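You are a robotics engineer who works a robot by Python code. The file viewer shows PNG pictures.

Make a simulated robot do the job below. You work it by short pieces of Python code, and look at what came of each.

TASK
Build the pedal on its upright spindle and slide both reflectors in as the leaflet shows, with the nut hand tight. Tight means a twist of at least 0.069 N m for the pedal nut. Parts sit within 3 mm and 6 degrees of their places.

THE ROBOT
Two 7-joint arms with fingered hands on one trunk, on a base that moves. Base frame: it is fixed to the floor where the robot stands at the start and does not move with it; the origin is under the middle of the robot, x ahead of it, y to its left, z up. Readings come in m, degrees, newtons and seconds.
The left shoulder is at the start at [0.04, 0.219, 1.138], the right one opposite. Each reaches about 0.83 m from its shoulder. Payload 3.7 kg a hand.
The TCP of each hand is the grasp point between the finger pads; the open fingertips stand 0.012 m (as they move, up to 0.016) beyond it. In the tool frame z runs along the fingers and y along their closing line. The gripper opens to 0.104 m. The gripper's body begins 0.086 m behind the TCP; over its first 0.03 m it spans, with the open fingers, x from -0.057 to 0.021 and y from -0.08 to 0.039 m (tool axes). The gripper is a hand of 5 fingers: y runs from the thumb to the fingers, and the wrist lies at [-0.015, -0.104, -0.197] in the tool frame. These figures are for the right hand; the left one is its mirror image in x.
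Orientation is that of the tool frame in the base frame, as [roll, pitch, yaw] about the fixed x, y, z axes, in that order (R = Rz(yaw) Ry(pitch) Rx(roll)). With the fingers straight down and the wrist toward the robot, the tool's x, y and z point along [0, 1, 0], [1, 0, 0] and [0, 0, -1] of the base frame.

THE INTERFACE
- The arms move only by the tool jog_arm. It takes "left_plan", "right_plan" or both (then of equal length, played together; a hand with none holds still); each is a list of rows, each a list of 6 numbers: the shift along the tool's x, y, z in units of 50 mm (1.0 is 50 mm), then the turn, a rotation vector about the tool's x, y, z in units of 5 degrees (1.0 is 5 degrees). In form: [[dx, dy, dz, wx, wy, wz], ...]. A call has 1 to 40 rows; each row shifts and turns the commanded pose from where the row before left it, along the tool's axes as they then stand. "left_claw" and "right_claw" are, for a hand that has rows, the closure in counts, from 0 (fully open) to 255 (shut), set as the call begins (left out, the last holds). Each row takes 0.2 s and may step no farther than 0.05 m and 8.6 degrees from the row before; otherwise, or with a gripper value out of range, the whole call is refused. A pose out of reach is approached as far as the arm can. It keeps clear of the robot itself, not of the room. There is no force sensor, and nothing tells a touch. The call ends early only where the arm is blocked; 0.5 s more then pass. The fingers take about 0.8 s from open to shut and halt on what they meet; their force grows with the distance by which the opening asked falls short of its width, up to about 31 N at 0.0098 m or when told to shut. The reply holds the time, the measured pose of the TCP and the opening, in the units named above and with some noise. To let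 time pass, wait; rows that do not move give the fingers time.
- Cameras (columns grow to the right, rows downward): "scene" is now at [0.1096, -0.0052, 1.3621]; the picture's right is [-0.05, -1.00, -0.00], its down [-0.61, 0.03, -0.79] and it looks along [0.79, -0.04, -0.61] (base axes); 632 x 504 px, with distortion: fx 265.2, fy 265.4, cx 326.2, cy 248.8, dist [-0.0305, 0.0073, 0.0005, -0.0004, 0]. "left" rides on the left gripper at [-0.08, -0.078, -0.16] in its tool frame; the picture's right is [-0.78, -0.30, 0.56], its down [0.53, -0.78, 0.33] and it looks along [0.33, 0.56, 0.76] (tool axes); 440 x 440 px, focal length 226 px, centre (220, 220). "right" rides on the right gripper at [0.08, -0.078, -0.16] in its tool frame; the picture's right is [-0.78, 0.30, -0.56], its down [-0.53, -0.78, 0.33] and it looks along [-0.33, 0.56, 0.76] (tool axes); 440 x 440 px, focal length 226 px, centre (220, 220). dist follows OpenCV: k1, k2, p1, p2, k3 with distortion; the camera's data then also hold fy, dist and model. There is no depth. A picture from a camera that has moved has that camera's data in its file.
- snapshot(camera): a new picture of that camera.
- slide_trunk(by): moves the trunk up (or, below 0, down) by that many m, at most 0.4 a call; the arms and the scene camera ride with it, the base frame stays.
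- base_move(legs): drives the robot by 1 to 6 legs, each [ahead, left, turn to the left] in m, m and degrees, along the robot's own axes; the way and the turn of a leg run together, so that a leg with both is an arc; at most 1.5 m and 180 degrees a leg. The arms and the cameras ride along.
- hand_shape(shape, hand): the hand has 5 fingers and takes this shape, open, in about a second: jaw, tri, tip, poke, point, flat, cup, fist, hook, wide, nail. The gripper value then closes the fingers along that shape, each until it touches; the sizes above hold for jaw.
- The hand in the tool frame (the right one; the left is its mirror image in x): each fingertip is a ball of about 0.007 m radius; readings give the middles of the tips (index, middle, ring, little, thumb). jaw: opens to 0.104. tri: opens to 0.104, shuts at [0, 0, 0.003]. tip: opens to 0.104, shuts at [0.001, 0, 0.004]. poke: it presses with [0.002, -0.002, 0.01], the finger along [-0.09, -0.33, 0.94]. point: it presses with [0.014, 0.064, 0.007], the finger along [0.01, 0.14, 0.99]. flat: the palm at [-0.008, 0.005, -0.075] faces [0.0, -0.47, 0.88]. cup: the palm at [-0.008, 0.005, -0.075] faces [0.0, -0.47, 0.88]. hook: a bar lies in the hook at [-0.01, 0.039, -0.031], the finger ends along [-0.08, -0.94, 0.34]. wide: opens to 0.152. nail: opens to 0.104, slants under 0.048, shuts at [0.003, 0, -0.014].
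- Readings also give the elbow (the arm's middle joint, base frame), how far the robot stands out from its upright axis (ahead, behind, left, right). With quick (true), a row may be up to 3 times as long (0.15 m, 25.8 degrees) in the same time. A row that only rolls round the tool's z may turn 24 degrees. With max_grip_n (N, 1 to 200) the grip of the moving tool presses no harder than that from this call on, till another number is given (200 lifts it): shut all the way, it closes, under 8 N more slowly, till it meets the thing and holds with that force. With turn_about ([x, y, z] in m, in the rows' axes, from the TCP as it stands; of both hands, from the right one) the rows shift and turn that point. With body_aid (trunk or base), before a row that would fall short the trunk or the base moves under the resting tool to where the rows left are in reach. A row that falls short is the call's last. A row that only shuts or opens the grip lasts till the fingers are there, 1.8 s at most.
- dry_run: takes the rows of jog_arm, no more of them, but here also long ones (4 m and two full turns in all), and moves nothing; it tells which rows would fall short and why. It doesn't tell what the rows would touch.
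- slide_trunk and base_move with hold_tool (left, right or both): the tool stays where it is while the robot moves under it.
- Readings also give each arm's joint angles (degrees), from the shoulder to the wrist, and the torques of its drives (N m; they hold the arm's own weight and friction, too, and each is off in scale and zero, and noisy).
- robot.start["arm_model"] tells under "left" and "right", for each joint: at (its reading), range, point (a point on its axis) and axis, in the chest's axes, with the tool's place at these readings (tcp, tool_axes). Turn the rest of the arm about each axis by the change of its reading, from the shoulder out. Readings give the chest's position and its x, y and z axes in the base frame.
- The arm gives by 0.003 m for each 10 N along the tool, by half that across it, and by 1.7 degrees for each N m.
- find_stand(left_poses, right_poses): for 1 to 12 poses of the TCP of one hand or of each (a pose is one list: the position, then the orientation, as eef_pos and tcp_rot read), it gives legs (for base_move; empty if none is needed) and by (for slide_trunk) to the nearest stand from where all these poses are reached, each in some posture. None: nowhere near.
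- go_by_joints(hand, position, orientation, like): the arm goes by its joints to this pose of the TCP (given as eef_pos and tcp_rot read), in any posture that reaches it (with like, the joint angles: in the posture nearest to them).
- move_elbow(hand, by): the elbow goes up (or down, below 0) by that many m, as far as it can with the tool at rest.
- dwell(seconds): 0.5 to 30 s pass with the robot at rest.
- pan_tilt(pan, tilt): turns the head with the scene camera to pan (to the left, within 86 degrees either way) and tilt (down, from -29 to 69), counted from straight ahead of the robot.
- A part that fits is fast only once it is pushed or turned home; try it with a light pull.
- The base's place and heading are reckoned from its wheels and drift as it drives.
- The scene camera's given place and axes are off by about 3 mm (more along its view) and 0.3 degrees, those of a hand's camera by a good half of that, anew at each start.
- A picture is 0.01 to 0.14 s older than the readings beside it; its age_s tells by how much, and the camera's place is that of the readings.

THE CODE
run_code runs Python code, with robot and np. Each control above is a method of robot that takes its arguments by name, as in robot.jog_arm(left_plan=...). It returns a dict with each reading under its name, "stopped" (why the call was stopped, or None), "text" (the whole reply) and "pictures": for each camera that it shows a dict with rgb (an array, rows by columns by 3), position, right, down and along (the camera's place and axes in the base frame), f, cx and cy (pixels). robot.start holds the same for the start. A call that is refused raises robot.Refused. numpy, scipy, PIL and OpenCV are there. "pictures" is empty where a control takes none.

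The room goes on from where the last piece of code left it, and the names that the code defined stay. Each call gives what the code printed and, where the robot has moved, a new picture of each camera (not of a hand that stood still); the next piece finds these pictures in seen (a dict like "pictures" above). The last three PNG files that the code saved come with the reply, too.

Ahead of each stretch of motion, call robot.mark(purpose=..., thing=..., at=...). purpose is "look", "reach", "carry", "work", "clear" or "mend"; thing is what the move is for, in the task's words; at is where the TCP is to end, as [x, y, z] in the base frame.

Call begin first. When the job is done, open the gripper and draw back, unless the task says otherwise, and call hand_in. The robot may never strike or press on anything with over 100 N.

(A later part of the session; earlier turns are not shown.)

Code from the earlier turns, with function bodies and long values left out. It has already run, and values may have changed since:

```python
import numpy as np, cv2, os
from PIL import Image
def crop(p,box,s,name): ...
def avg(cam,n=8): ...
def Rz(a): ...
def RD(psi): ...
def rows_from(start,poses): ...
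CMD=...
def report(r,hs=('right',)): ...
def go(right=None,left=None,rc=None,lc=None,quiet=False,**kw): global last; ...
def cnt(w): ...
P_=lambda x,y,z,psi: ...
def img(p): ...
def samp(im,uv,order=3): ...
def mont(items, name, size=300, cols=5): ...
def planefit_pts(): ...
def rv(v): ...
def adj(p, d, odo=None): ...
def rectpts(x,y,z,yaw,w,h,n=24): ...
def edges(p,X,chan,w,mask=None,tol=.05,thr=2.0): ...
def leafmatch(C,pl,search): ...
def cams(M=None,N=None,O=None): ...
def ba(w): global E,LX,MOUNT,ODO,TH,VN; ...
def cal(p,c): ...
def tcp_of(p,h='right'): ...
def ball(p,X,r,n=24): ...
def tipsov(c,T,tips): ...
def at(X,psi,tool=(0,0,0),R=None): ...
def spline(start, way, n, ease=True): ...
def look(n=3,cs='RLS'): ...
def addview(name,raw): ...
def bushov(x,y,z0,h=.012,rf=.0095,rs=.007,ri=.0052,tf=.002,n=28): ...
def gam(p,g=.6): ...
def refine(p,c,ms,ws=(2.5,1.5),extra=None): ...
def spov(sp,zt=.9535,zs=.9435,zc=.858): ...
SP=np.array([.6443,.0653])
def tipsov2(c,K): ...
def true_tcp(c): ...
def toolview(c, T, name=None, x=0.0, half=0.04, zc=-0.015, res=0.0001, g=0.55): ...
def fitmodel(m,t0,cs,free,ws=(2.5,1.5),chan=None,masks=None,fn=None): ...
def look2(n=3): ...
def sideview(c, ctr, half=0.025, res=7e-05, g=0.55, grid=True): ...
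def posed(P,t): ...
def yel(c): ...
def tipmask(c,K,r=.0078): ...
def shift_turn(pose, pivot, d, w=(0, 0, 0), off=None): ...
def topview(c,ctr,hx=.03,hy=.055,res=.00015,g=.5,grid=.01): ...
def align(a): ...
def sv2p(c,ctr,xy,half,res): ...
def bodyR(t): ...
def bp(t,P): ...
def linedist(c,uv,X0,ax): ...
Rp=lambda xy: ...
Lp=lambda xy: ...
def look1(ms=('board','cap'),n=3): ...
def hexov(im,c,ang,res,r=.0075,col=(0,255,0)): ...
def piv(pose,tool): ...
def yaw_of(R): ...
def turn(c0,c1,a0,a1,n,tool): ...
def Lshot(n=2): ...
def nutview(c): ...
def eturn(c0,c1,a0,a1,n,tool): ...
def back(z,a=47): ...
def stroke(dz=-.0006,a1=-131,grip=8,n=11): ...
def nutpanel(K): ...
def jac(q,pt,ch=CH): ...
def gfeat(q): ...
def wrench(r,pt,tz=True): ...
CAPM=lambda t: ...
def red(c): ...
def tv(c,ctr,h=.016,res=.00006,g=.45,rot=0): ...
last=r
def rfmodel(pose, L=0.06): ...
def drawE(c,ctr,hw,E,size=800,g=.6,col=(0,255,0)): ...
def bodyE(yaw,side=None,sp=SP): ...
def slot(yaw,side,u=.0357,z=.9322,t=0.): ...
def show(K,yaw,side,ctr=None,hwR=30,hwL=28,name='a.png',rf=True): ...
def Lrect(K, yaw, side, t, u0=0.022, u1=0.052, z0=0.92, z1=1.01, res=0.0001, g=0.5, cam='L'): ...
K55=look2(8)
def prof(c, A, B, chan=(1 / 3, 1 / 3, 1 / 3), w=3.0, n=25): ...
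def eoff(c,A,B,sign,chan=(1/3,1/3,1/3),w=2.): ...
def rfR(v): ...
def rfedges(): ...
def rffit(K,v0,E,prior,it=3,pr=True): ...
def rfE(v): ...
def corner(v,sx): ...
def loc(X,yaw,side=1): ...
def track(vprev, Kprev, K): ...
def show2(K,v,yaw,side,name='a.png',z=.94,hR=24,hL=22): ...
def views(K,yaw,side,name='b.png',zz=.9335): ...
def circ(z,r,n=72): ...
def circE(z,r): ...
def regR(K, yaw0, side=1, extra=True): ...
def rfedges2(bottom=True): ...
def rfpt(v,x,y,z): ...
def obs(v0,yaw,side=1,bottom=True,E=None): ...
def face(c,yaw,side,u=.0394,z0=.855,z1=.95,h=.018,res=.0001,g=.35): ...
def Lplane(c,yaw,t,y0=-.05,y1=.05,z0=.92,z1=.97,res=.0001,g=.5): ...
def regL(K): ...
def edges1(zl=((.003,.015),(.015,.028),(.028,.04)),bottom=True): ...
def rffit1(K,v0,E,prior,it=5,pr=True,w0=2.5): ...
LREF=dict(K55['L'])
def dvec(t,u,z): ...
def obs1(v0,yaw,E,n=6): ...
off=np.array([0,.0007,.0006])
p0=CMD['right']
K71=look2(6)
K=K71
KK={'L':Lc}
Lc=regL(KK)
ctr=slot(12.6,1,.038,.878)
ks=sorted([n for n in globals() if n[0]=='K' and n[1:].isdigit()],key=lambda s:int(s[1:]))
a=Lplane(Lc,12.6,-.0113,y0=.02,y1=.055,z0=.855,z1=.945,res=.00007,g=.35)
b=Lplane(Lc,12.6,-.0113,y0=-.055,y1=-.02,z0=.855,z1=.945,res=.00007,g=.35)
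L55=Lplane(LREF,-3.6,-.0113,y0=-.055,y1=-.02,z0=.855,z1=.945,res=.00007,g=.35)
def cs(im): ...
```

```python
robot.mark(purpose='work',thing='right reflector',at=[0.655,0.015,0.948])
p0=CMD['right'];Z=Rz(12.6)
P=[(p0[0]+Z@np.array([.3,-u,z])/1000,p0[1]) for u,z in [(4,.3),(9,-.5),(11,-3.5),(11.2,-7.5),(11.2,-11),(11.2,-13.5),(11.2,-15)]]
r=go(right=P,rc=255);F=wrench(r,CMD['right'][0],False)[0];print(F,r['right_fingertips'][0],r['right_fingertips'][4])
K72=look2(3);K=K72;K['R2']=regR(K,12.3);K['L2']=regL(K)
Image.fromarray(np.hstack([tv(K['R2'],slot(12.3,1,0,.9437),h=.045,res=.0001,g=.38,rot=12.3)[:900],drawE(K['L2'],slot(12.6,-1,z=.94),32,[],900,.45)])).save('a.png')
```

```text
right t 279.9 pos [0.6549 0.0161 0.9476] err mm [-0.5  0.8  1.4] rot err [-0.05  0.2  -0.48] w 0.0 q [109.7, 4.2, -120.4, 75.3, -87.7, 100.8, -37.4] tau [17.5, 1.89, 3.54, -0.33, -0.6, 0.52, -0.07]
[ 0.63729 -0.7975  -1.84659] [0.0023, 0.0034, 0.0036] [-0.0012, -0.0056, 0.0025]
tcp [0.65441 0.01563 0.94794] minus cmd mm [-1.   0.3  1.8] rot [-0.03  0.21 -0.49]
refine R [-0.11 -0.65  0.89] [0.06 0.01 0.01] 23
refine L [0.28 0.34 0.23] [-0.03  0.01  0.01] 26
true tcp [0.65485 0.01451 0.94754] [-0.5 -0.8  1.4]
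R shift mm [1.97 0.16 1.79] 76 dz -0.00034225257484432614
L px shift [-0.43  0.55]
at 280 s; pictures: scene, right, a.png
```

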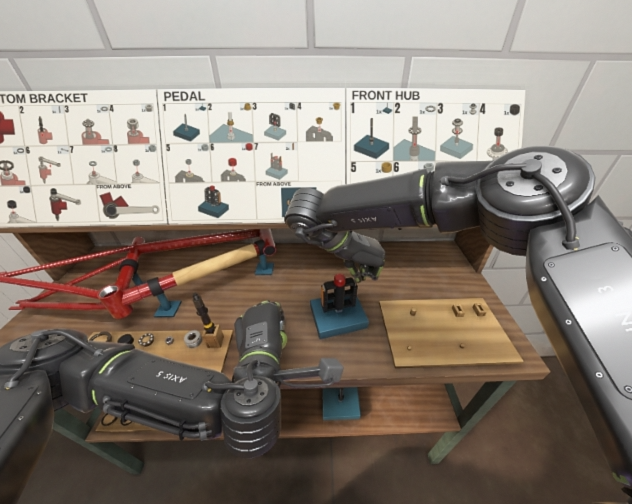

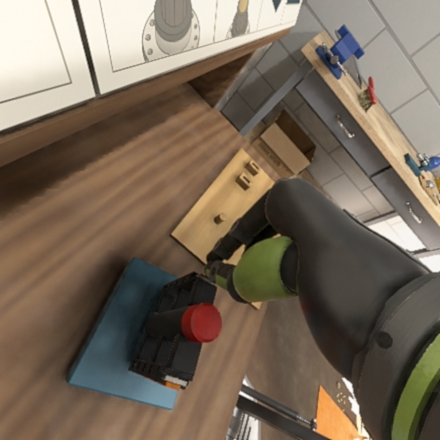

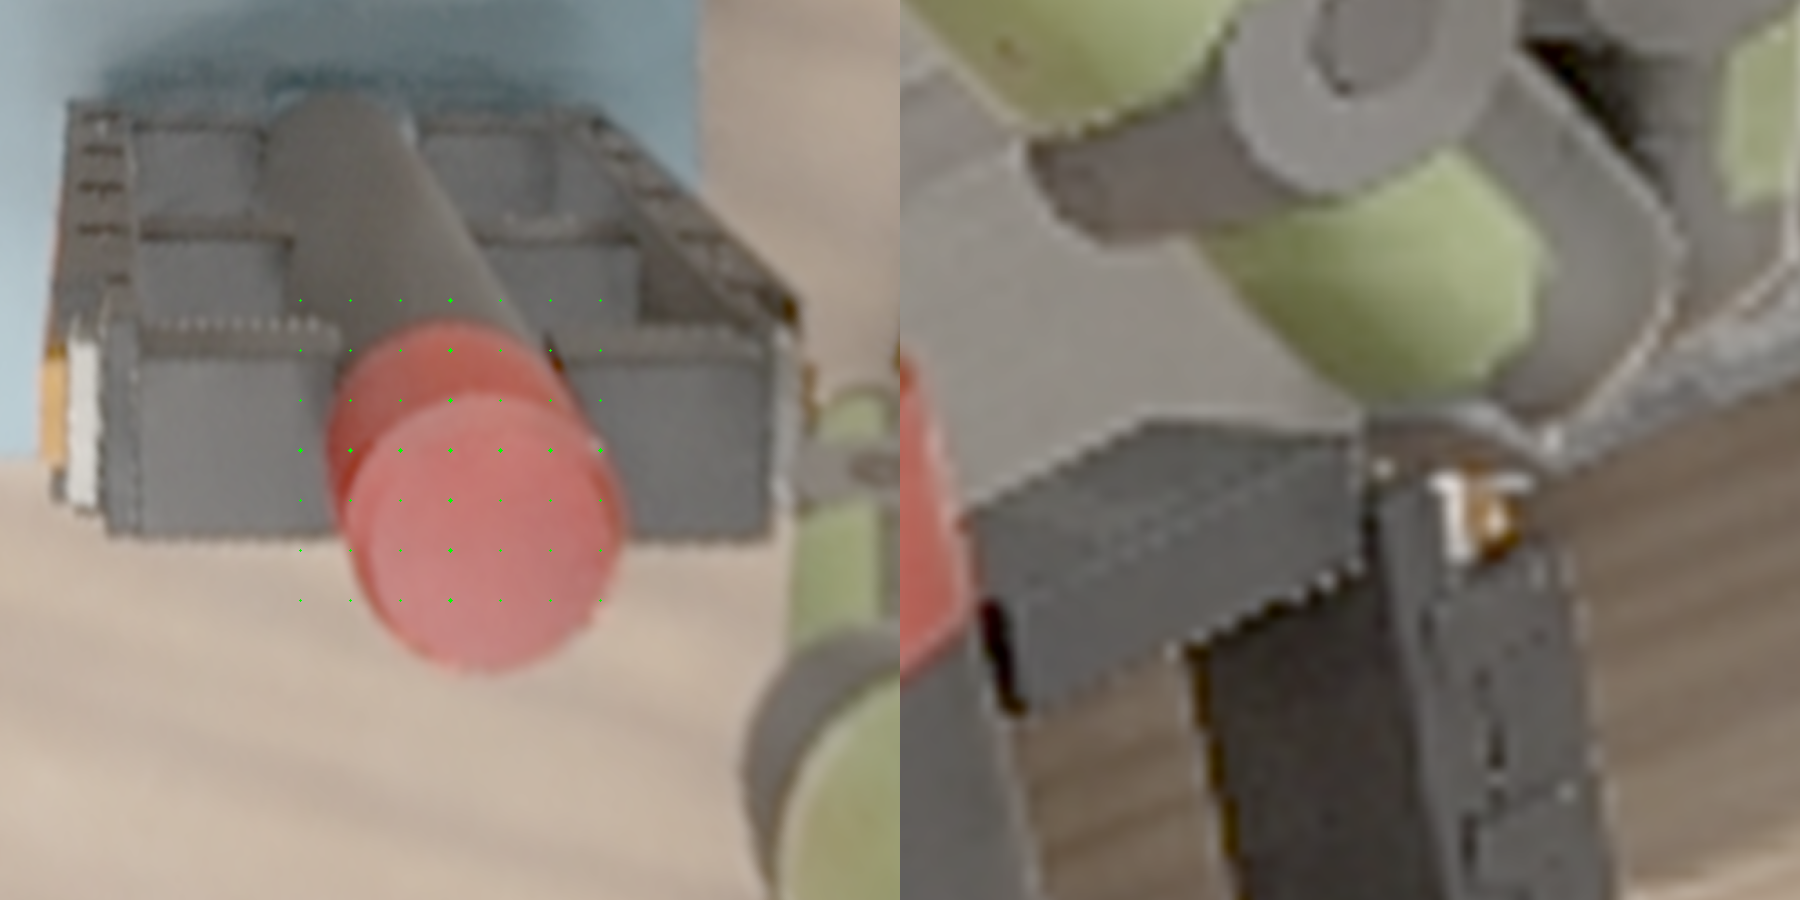

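```python
p0=CMD['right']
r=go(right=[(p0[0]+Z@np.array([0,.2,z])/1000,p0[1]) for z in (-1.5,-2.7)]);F=wrench(r,CMD['right'][0],False)[0];print(F,r['right_fingertips'][0],r['right_fingertips'][4])
K73=look2(3);K=K73;K['R2']=regR(K,12.3);K['L2']=regL(K)
Image.fromarray(np.hstack([tv(K['R2'],slot(12.3,1,0,.9437),h=.045,res=.0001,g=.38,rot=12.3)[:900],drawE(K['L2'],slot(12.6,-1,z=.94),32,[],900,.45)])).save('a.png')
Image.fromarray(np.hstack([cv2.resize(gam(k['L'],.5)['rgb'][90:300,290:440],None,fx=4,fy=4,interpolation=cv2.INTER_CUBIC) for k in (K71,K72,K73)])).save('b.png')
```

```text
right t 280.6 pos [0.6555 0.0162 0.9456] err mm [0.2 0.7 2.1] rot err [-0.05  0.2  -0.48] w 0.0 q [109.4, 4.1, -120.5, 75.0, -87.9, 100.6, -37.3] tau [17.08, 0.02, 3.92, 0.33, -0.18, 0.14, -0.11]
[-0.28814  1.45475 -2.70234] [0.0023, 0.0034, 0.0036] [-0.0002, -0.0056, 0.0018]
tcp [0.65436 0.01538 0.944  ] minus cmd mm [-1.  -0.1  0.5] rot [ 0.08  0.26 -0.45]
refine R [-0.23 -0.64  1.07] [0.06 0.   0.01] 22
refine L [0.16 0.46 0.33] [-0.04 -0.    0.02] 24
true tcp [0.65485 0.0142  0.94339] [-0.5 -1.3 -0.1]
R shift mm [ 2.24 -0.39  1.76] 76 dz 0.0015965633537911028
L px shift [-1.42  0.86]
at 281 s; pictures: scene, a.png, b.png
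```

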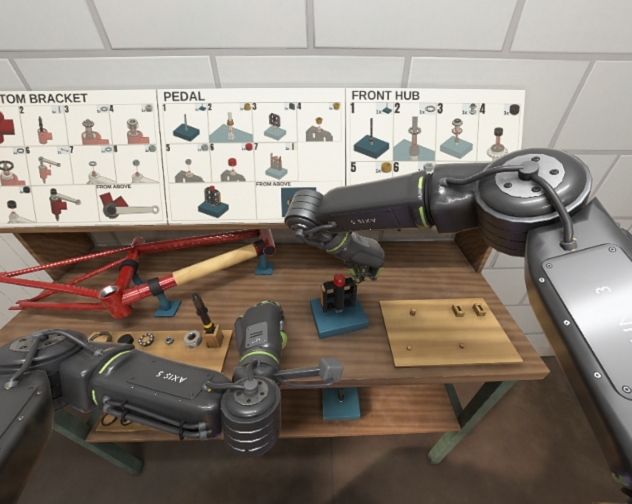

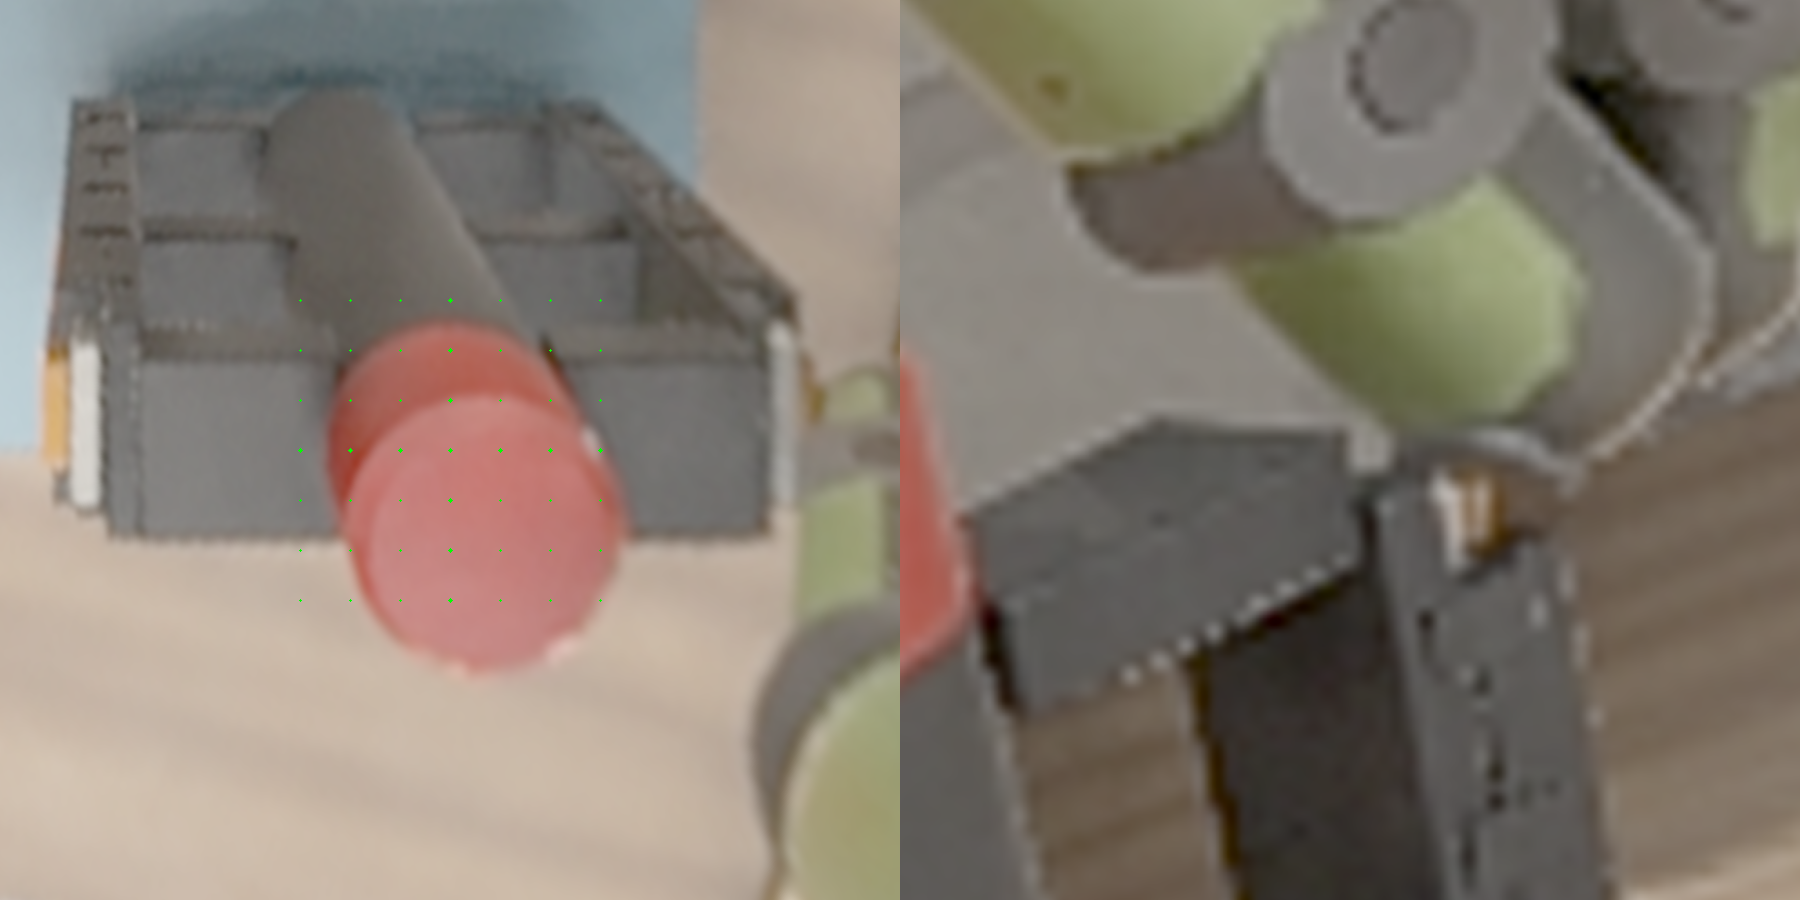

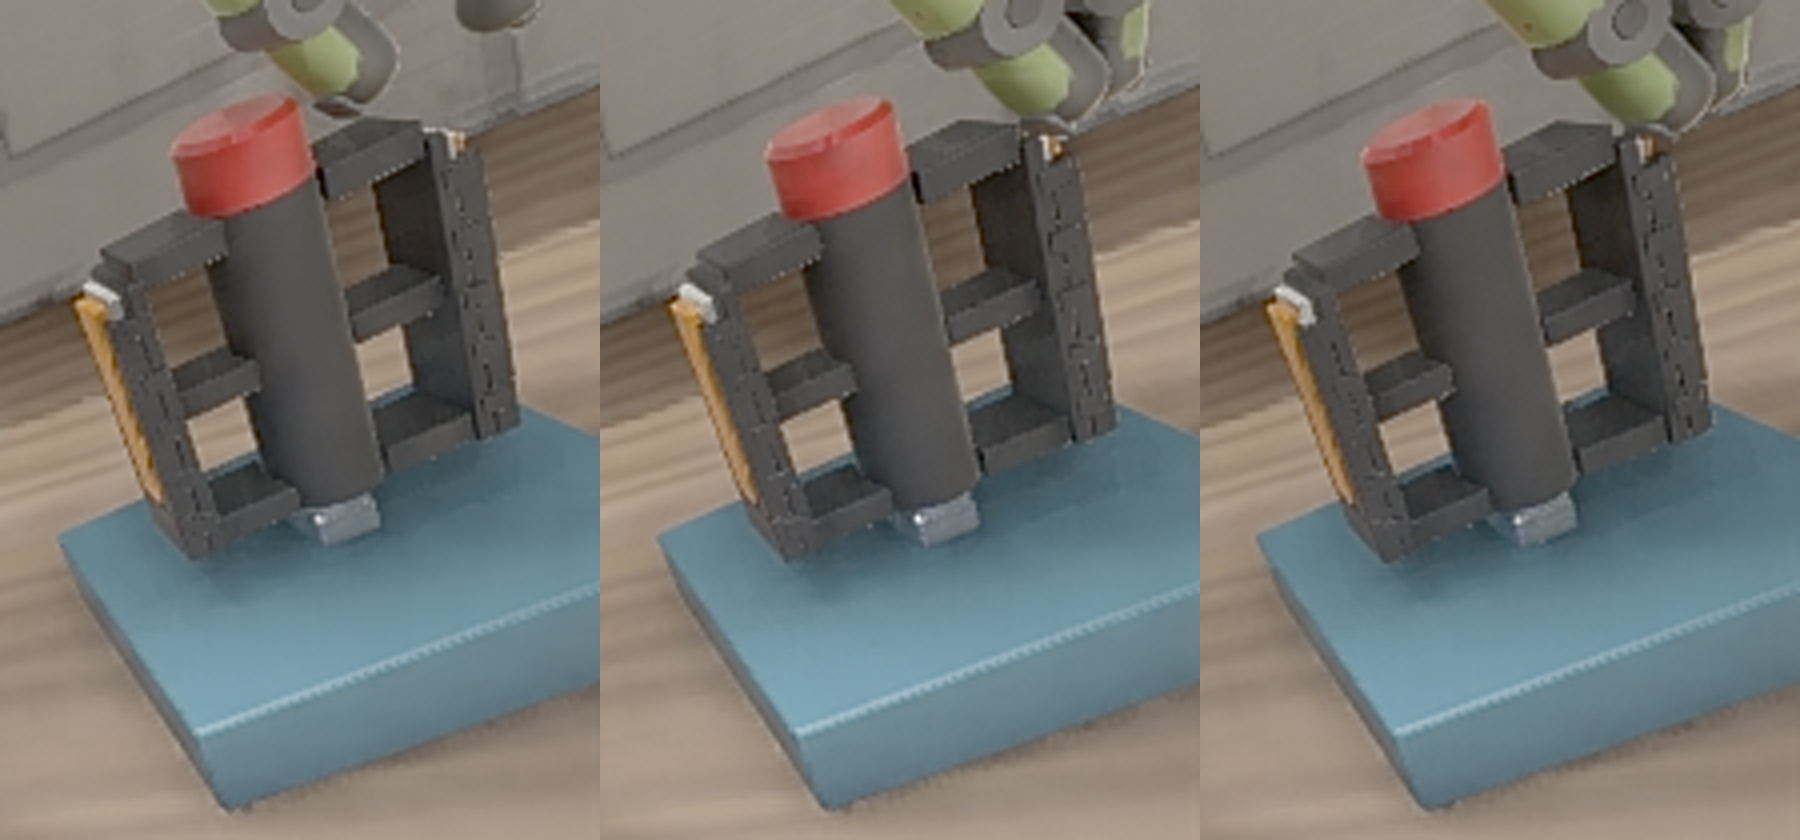

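```python
robot.mark(purpose='clear',thing='pedal',at=[0.52,-0.16,1.05])
p0=CMD['right']
P=[(p0[0]+Z@np.array([0,-u,z])/1000,p0[1]) for u,z in [(.8,4),(2,13),(5,27),(9,42)]]
r=go(right=P)
K74=look2(8);K=K74;K['R2']=regR(K,12.3);K['L2']=regL(K)
Image.fromarray(np.hstack([tv(K['R2'],slot(12.3,1,0,.9437),h=.045,res=.0001,g=.38,rot=12.3)[:900],drawE(K['L'],[SP[0],SP[1],.91],66,[],900,.45)])).save('a.png')
Image.fromarray(np.hstack([cv2.resize(gam(k['L'],.5)['rgb'][90:300,290:440],None,fx=4,fy=4,interpolation=cv2.INTER_CUBIC) for k in (K55,K71,K74)])).save('b.png')
```

```text
right t 282.0 pos [0.6564 0.0088 0.9855] err mm [-0.9  2.1  0. ] rot err [-0.05  0.2  -0.48] w 0.0 q [113.4, 6.0, -118.9, 75.6, -86.5, 103.3, -40.4] tau [17.61, 0.94, 4.0, -0.8, -0.54, 0.67, -0.07]
tcp [0.6567  0.00735 0.98519] minus cmd mm [-0.6  0.6 -0.3] rot [ 0.11  0.2  -0.34]
refine R [-0.82 -0.91  0.83] [ 0.08 -0.03  0.05] 40
refine L [0.14 0.47 0.35] [-0.04 -0.    0.02] 25
true tcp [0.65798 0.0064  0.98446] [ 0.7 -0.3 -1. ]
R shift mm [ 0.62 -0.45  2.05] 76 dz 0.000310051038528103
L px shift [-0.72  0.55]
at 282 s; pictures: scene, right, a.png, b.png
```

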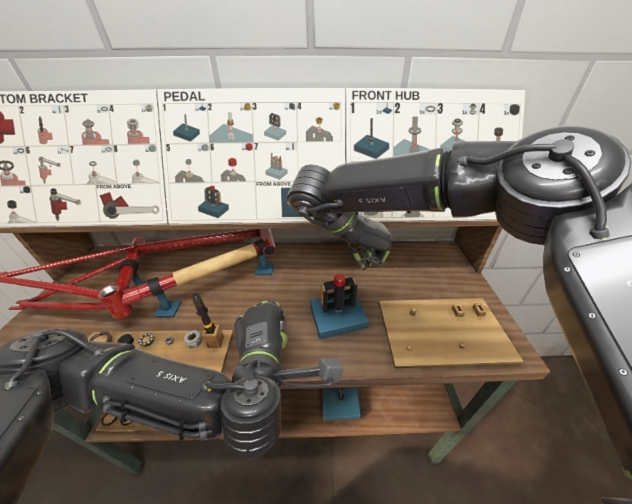

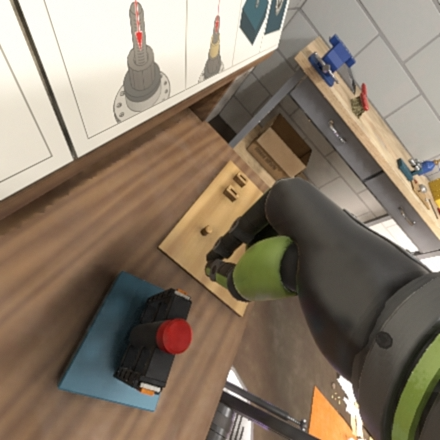

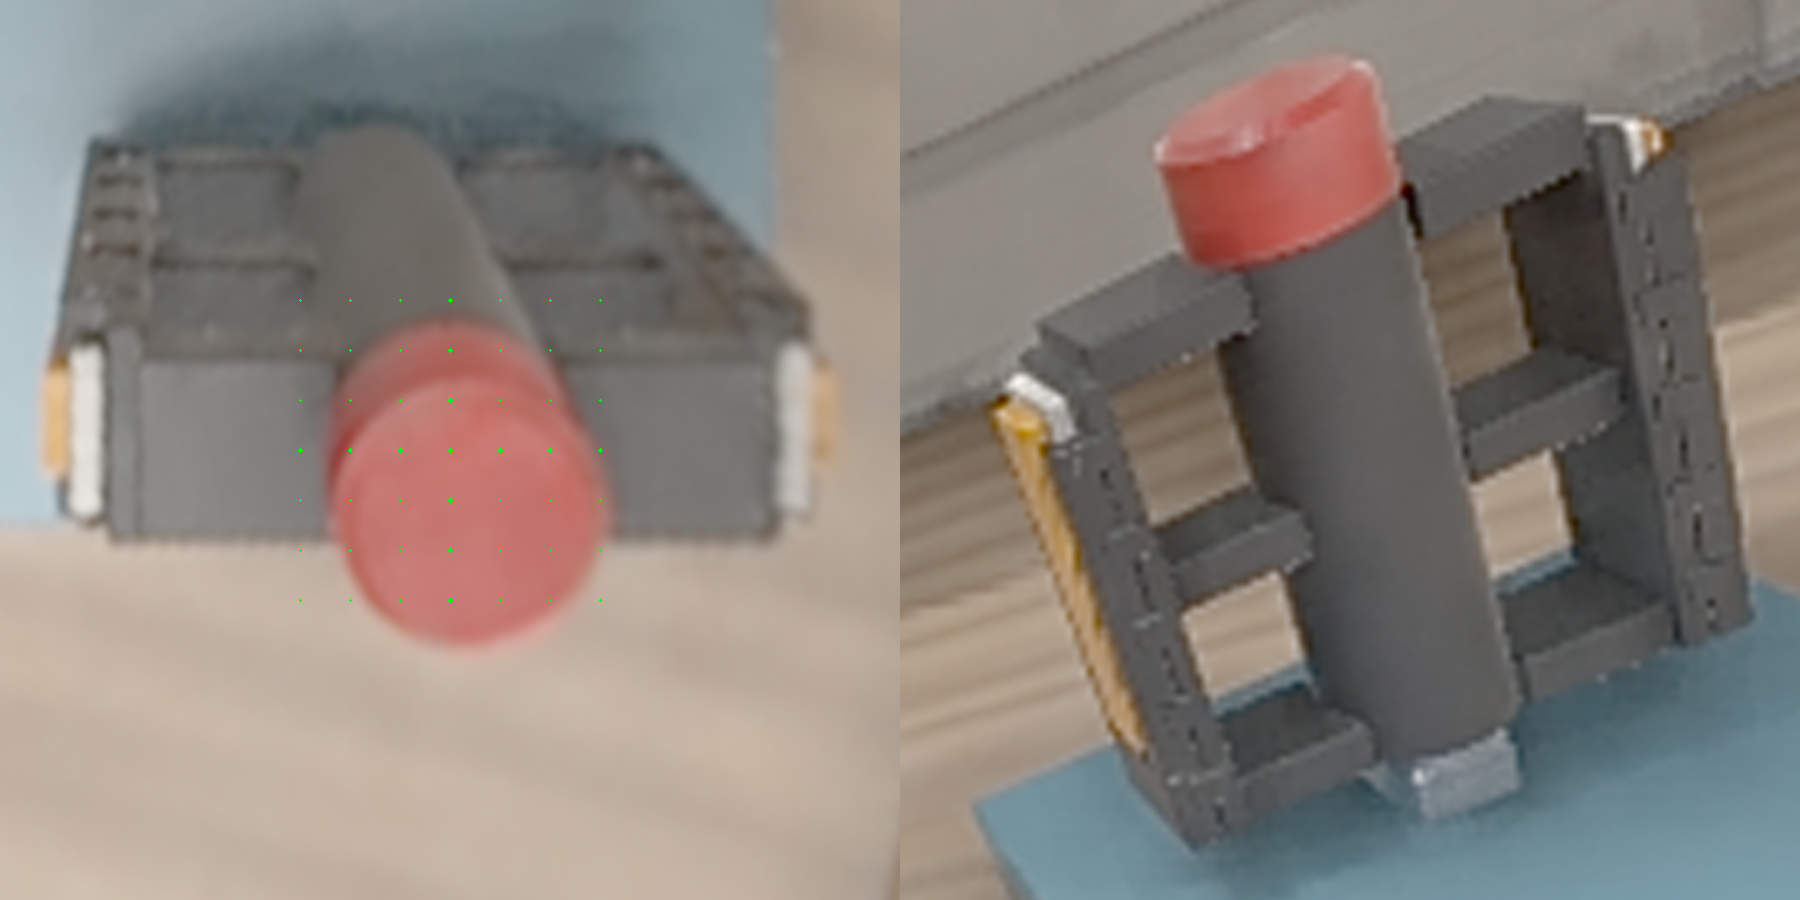

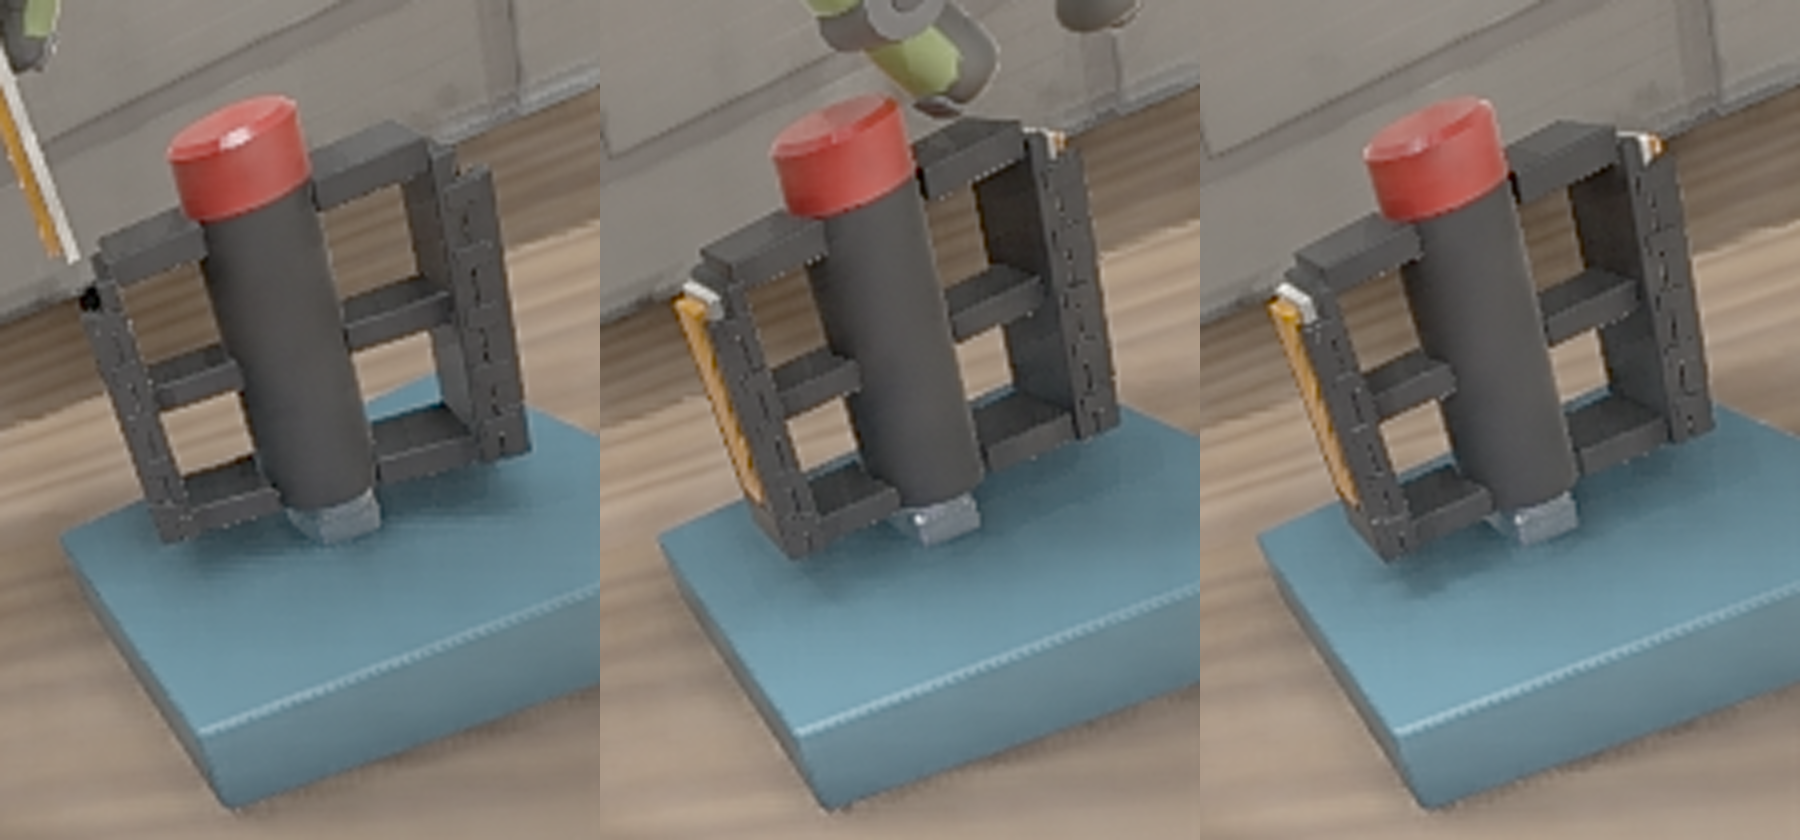

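```python
pr=CMD['right'];pl=CMD['left']
endR=(np.array([.54,-.13,1.05]),RD(-62));endL=(np.array([.49,.26,1.0]),pl[1])
PR=spline(pr,[(pr[0]+[-.012,-.035,.035],RD(-76)),endR],8);PL=spline(pl,[(pl[0]+[-.012,.015,.04],pl[1]),endL],8)
d=robot.dry_run(right_plan=rows_from(pr,PR),left_plan=rows_from(pl,PL));print(d['text'])
if 'every row is in reach' in d['text'] and 'short' not in d['text']:
    robot.mark(purpose='clear',thing='pedal',at=[0.54,-0.13,1.05])
    r=go(right=PR,left=PL,rc=cnt(.07),lc=cnt(.07))
    s=avg('scene',6);crop(gam(s,.7),(280,255,540,385),6,'a.png')
    Lf=cal(avg('left',5),'L');Image.fromarray(drawE(Lf,[SP[0],SP[1],.9],55,[],900,.45)).save('b.png')
```

```text
left hand would fall short: row 4, 5, 6, 7, 8 (row 4: joint 4, 6 at its end (1 is at the shoulder); short by 0.003 m and 0.0 degrees; the last pose is in reach with the trunk moved by -0.25 m; with body_aid the robot looks for a place from which the rows are in reach)
left fingertips at the last pose, as now bent (base frame): [[0.504, 0.258, 1.007], [0.502, 0.275, 1.004], [0.498, 0.291, 1.005], [0.49, 0.307, 1.013], [0.477, 0.257, 0.99]]
right fingertips at the last pose, as now bent (base frame): [[0.542, -0.13, 1.047], [0.531, -0.13, 1.11], [0.515, -0.136, 1.116], [0.504, -0.14, 1.121], [0.536, -0.124, 1.049]]
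at 282 s; pictures: scene
```

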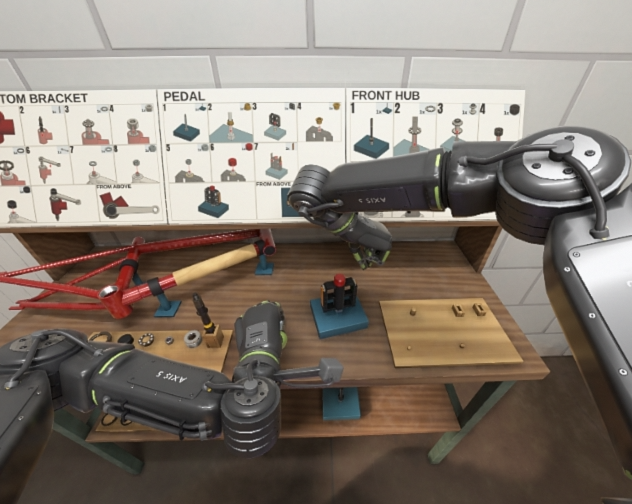

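```python
print(last['left_joint angles'])
for e,w in [((.56,.24,1.0),0),((.55,.24,1.0),15),((.53,.25,1.0),25),((.56,.23,.99),10)]:
    endL=(np.array(e),rv(np.radians([0,w,0]))@pl[1])
    PL=spline(pl,[endL],8)
    print(e,w,robot.dry_run(right_plan=rows_from(pr,PR),left_plan=rows_from(pl,PL))['text'].split('\n')[0][:160])
```

```text
[66.6, 30.3, -96.7, 135.3, -7.1, -110.5, 107.2]
(0.56, 0.24, 1.0) 0 left hand would fall short: row 8 (row 8: joint 4 at its end (1 is at the shoulder); short by 0.008 m and 0.0 degrees; the last pose is in reach with the trunk 
(0.55, 0.24, 1.0) 15 every row is in reach
(0.53, 0.25, 1.0) 25 every row is in reach
(0.56, 0.23, 0.99) 10 every row is in reach
at 282 s; pictures: scene
```

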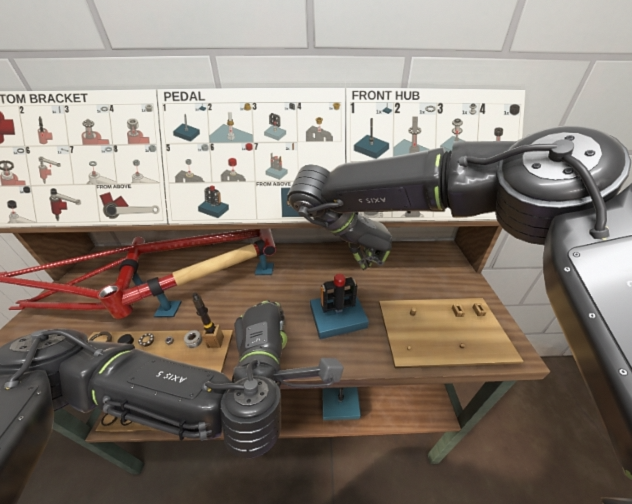

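```python
endL=(np.array([.53,.25,1.0]),rv(np.radians([0,25,0]))@pl[1]);PL=spline(pl,[endL],8)
robot.mark(purpose='clear',thing='pedal',at=[0.54,-0.13,1.05])
r=go(right=PR,left=PL,rc=cnt(.06),lc=cnt(.06))
s=avg('scene',6);crop(gam(s,.7),(280,255,540,385),6,'a.png')
Lf=cal(avg('left',5),'L');Image.fromarray(drawE(Lf,[SP[0],SP[1],.9],60,[],900,.45)).save('b.png')
crop(gam(s,.8),(0,220,320,400),5,'c.png')
```

```text
right t 284.7 pos [ 0.5383 -0.1283  1.0492] err mm [-1.7  1.7 -0.8] rot err [-0.13 -0.18 -0.  ] w 0.0611 q [133.2, 42.4, -119.1, 120.6, -90.7, 101.4, -50.8] tau [11.91, -3.33, 4.37, -0.66, -0.54, 0.34, 0.0]
left t 284.7 pos [0.5295 0.2513 1.001 ] err mm [-0.5  1.3  1. ] rot err [ 0.13 -0.1  -0.06] w 0.0614 q [83.8, 43.1, -73.4, 139.4, 49.6, -107.3, 99.3] tau [11.97, -0.07, 5.65, -1.44, -0.69, 0.06, 0.08]
at 285 s; pictures: scene, right, left, a.png, b.png, c.png
```

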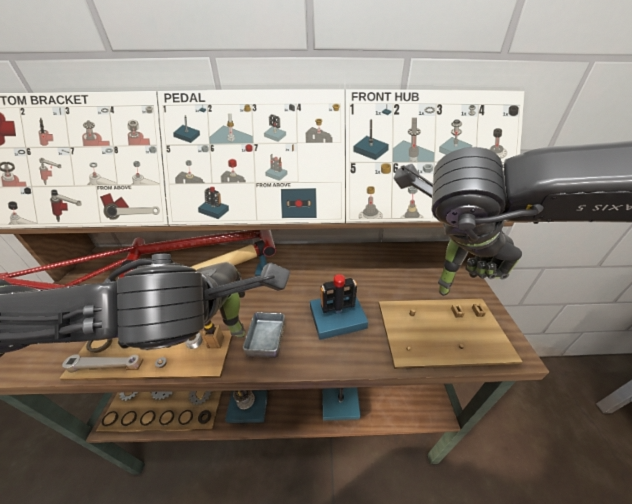

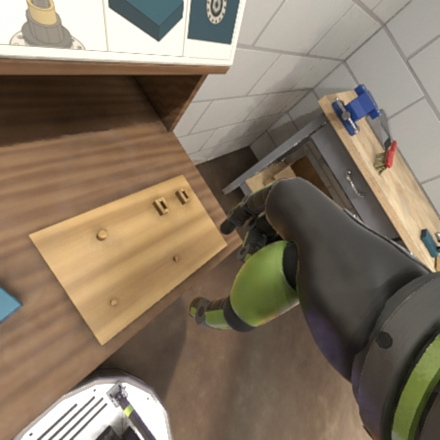

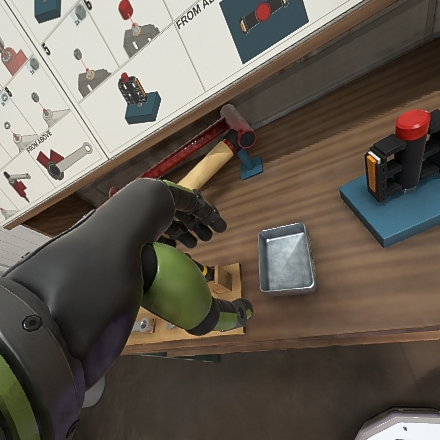

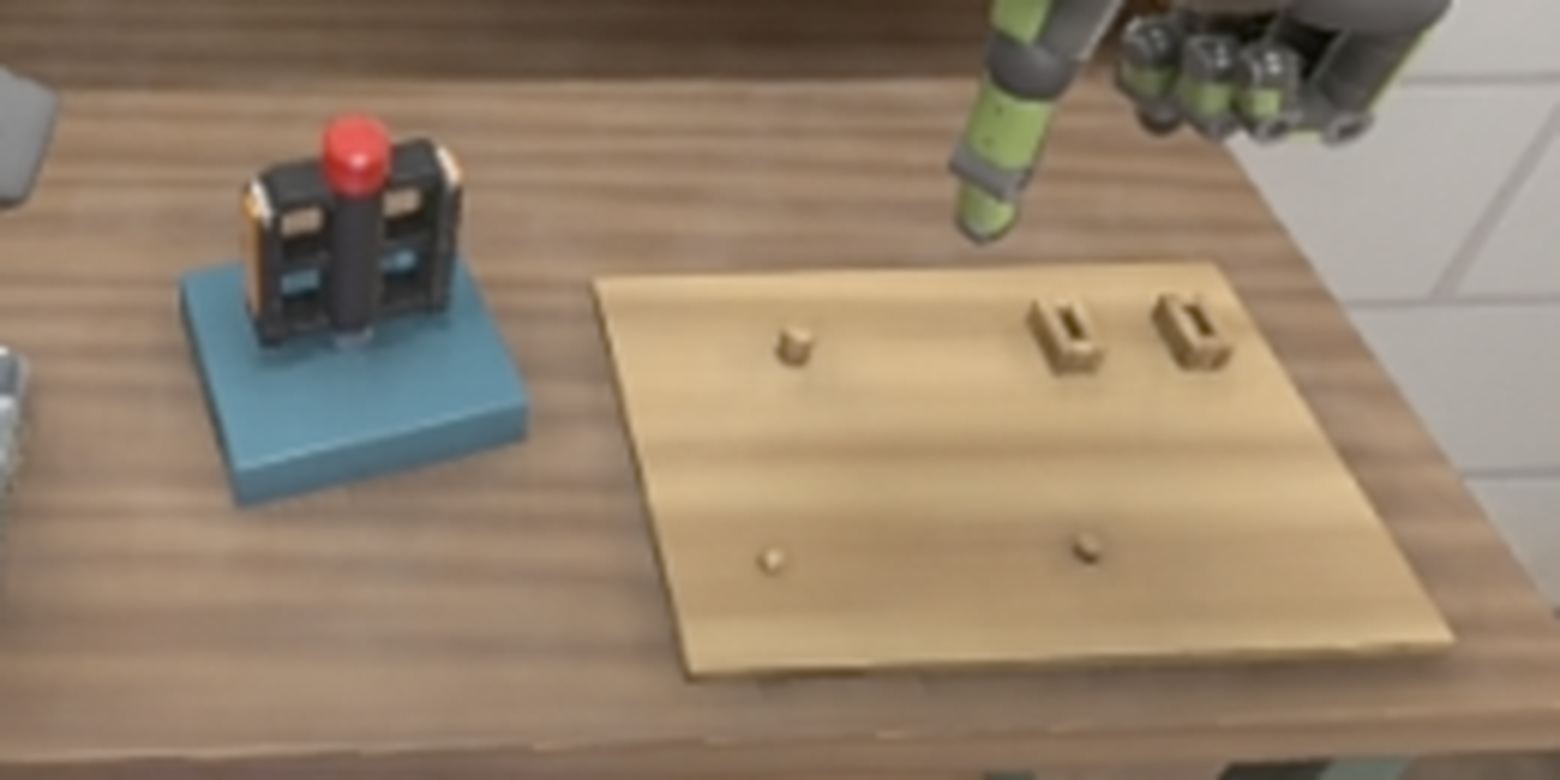

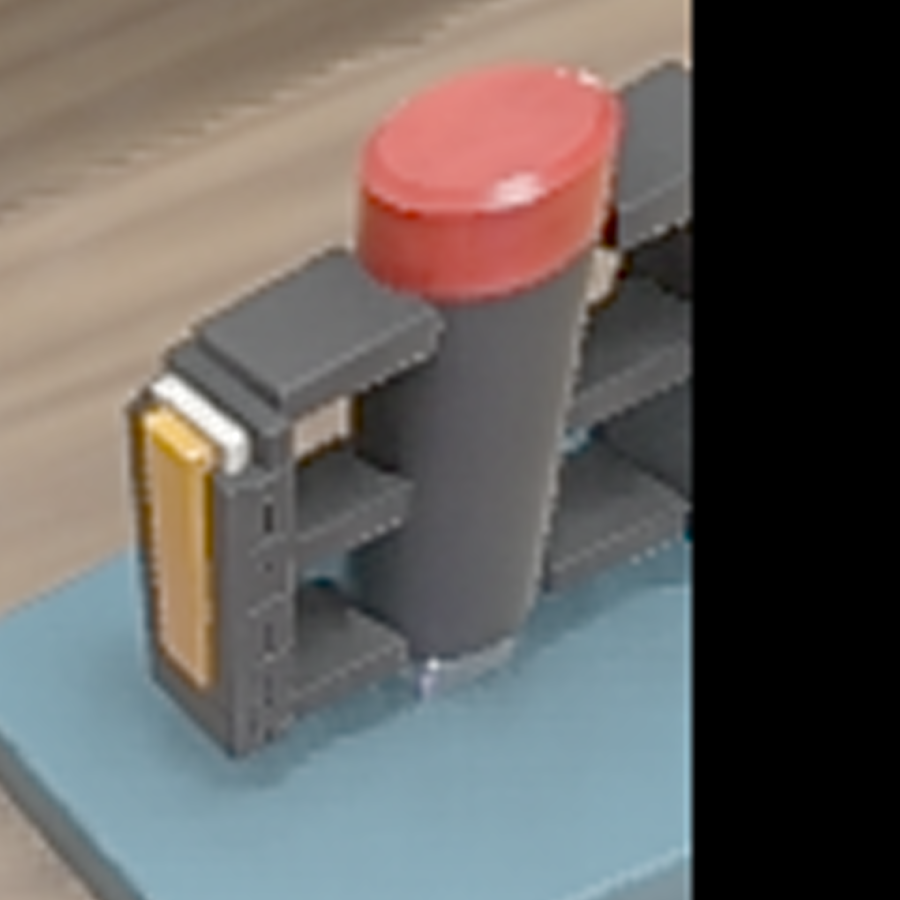

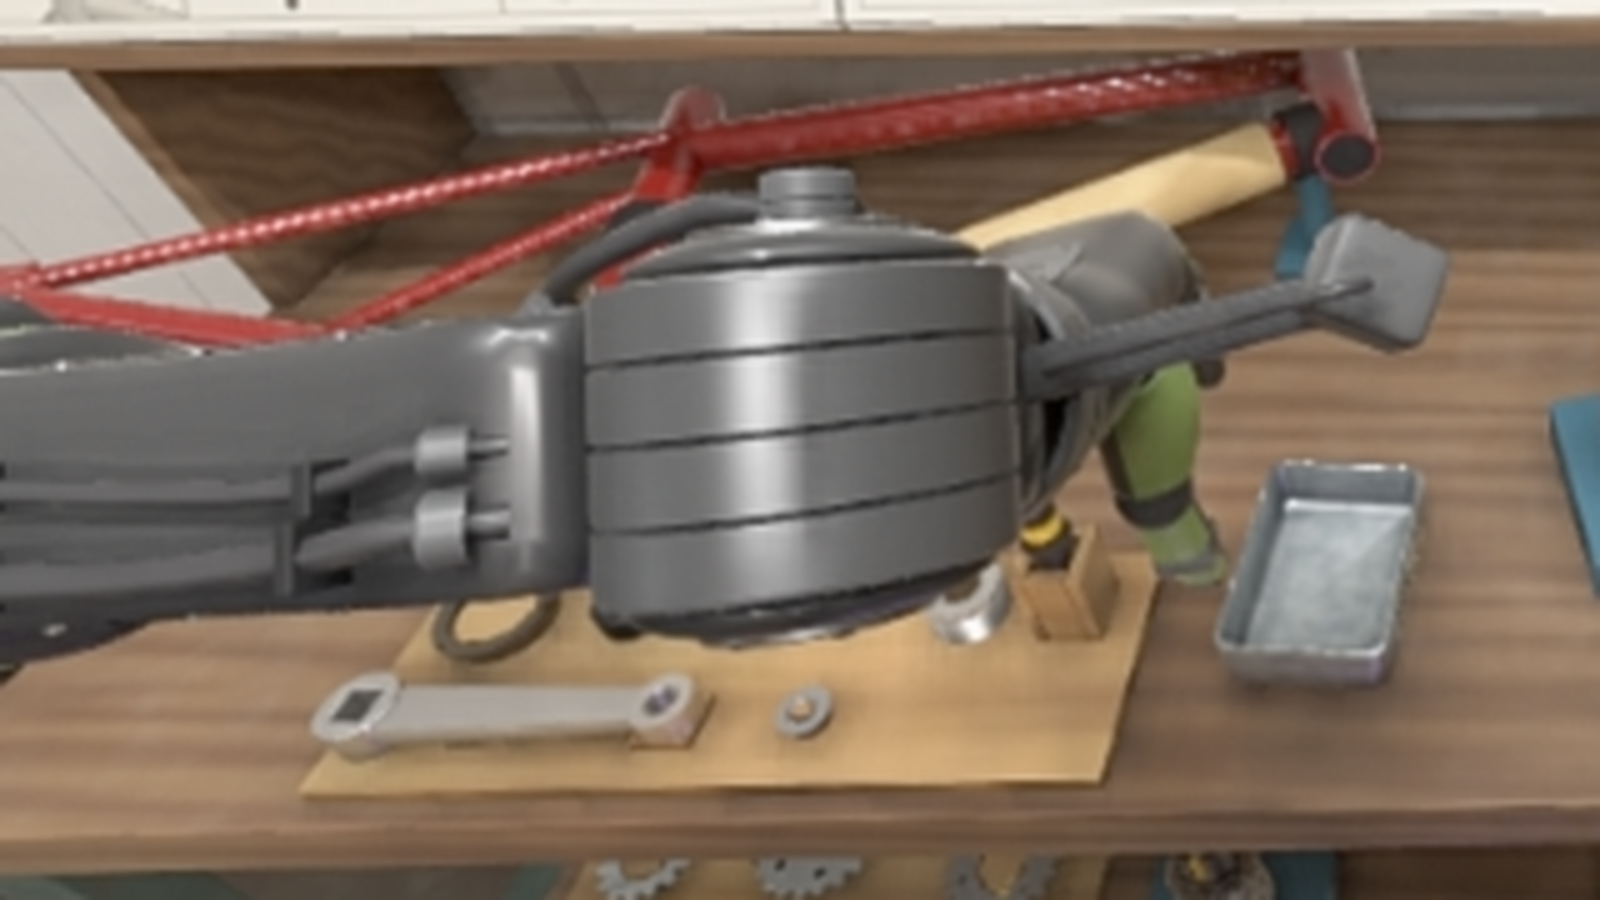

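Request:
hand_in()

```text
Handed in.
```

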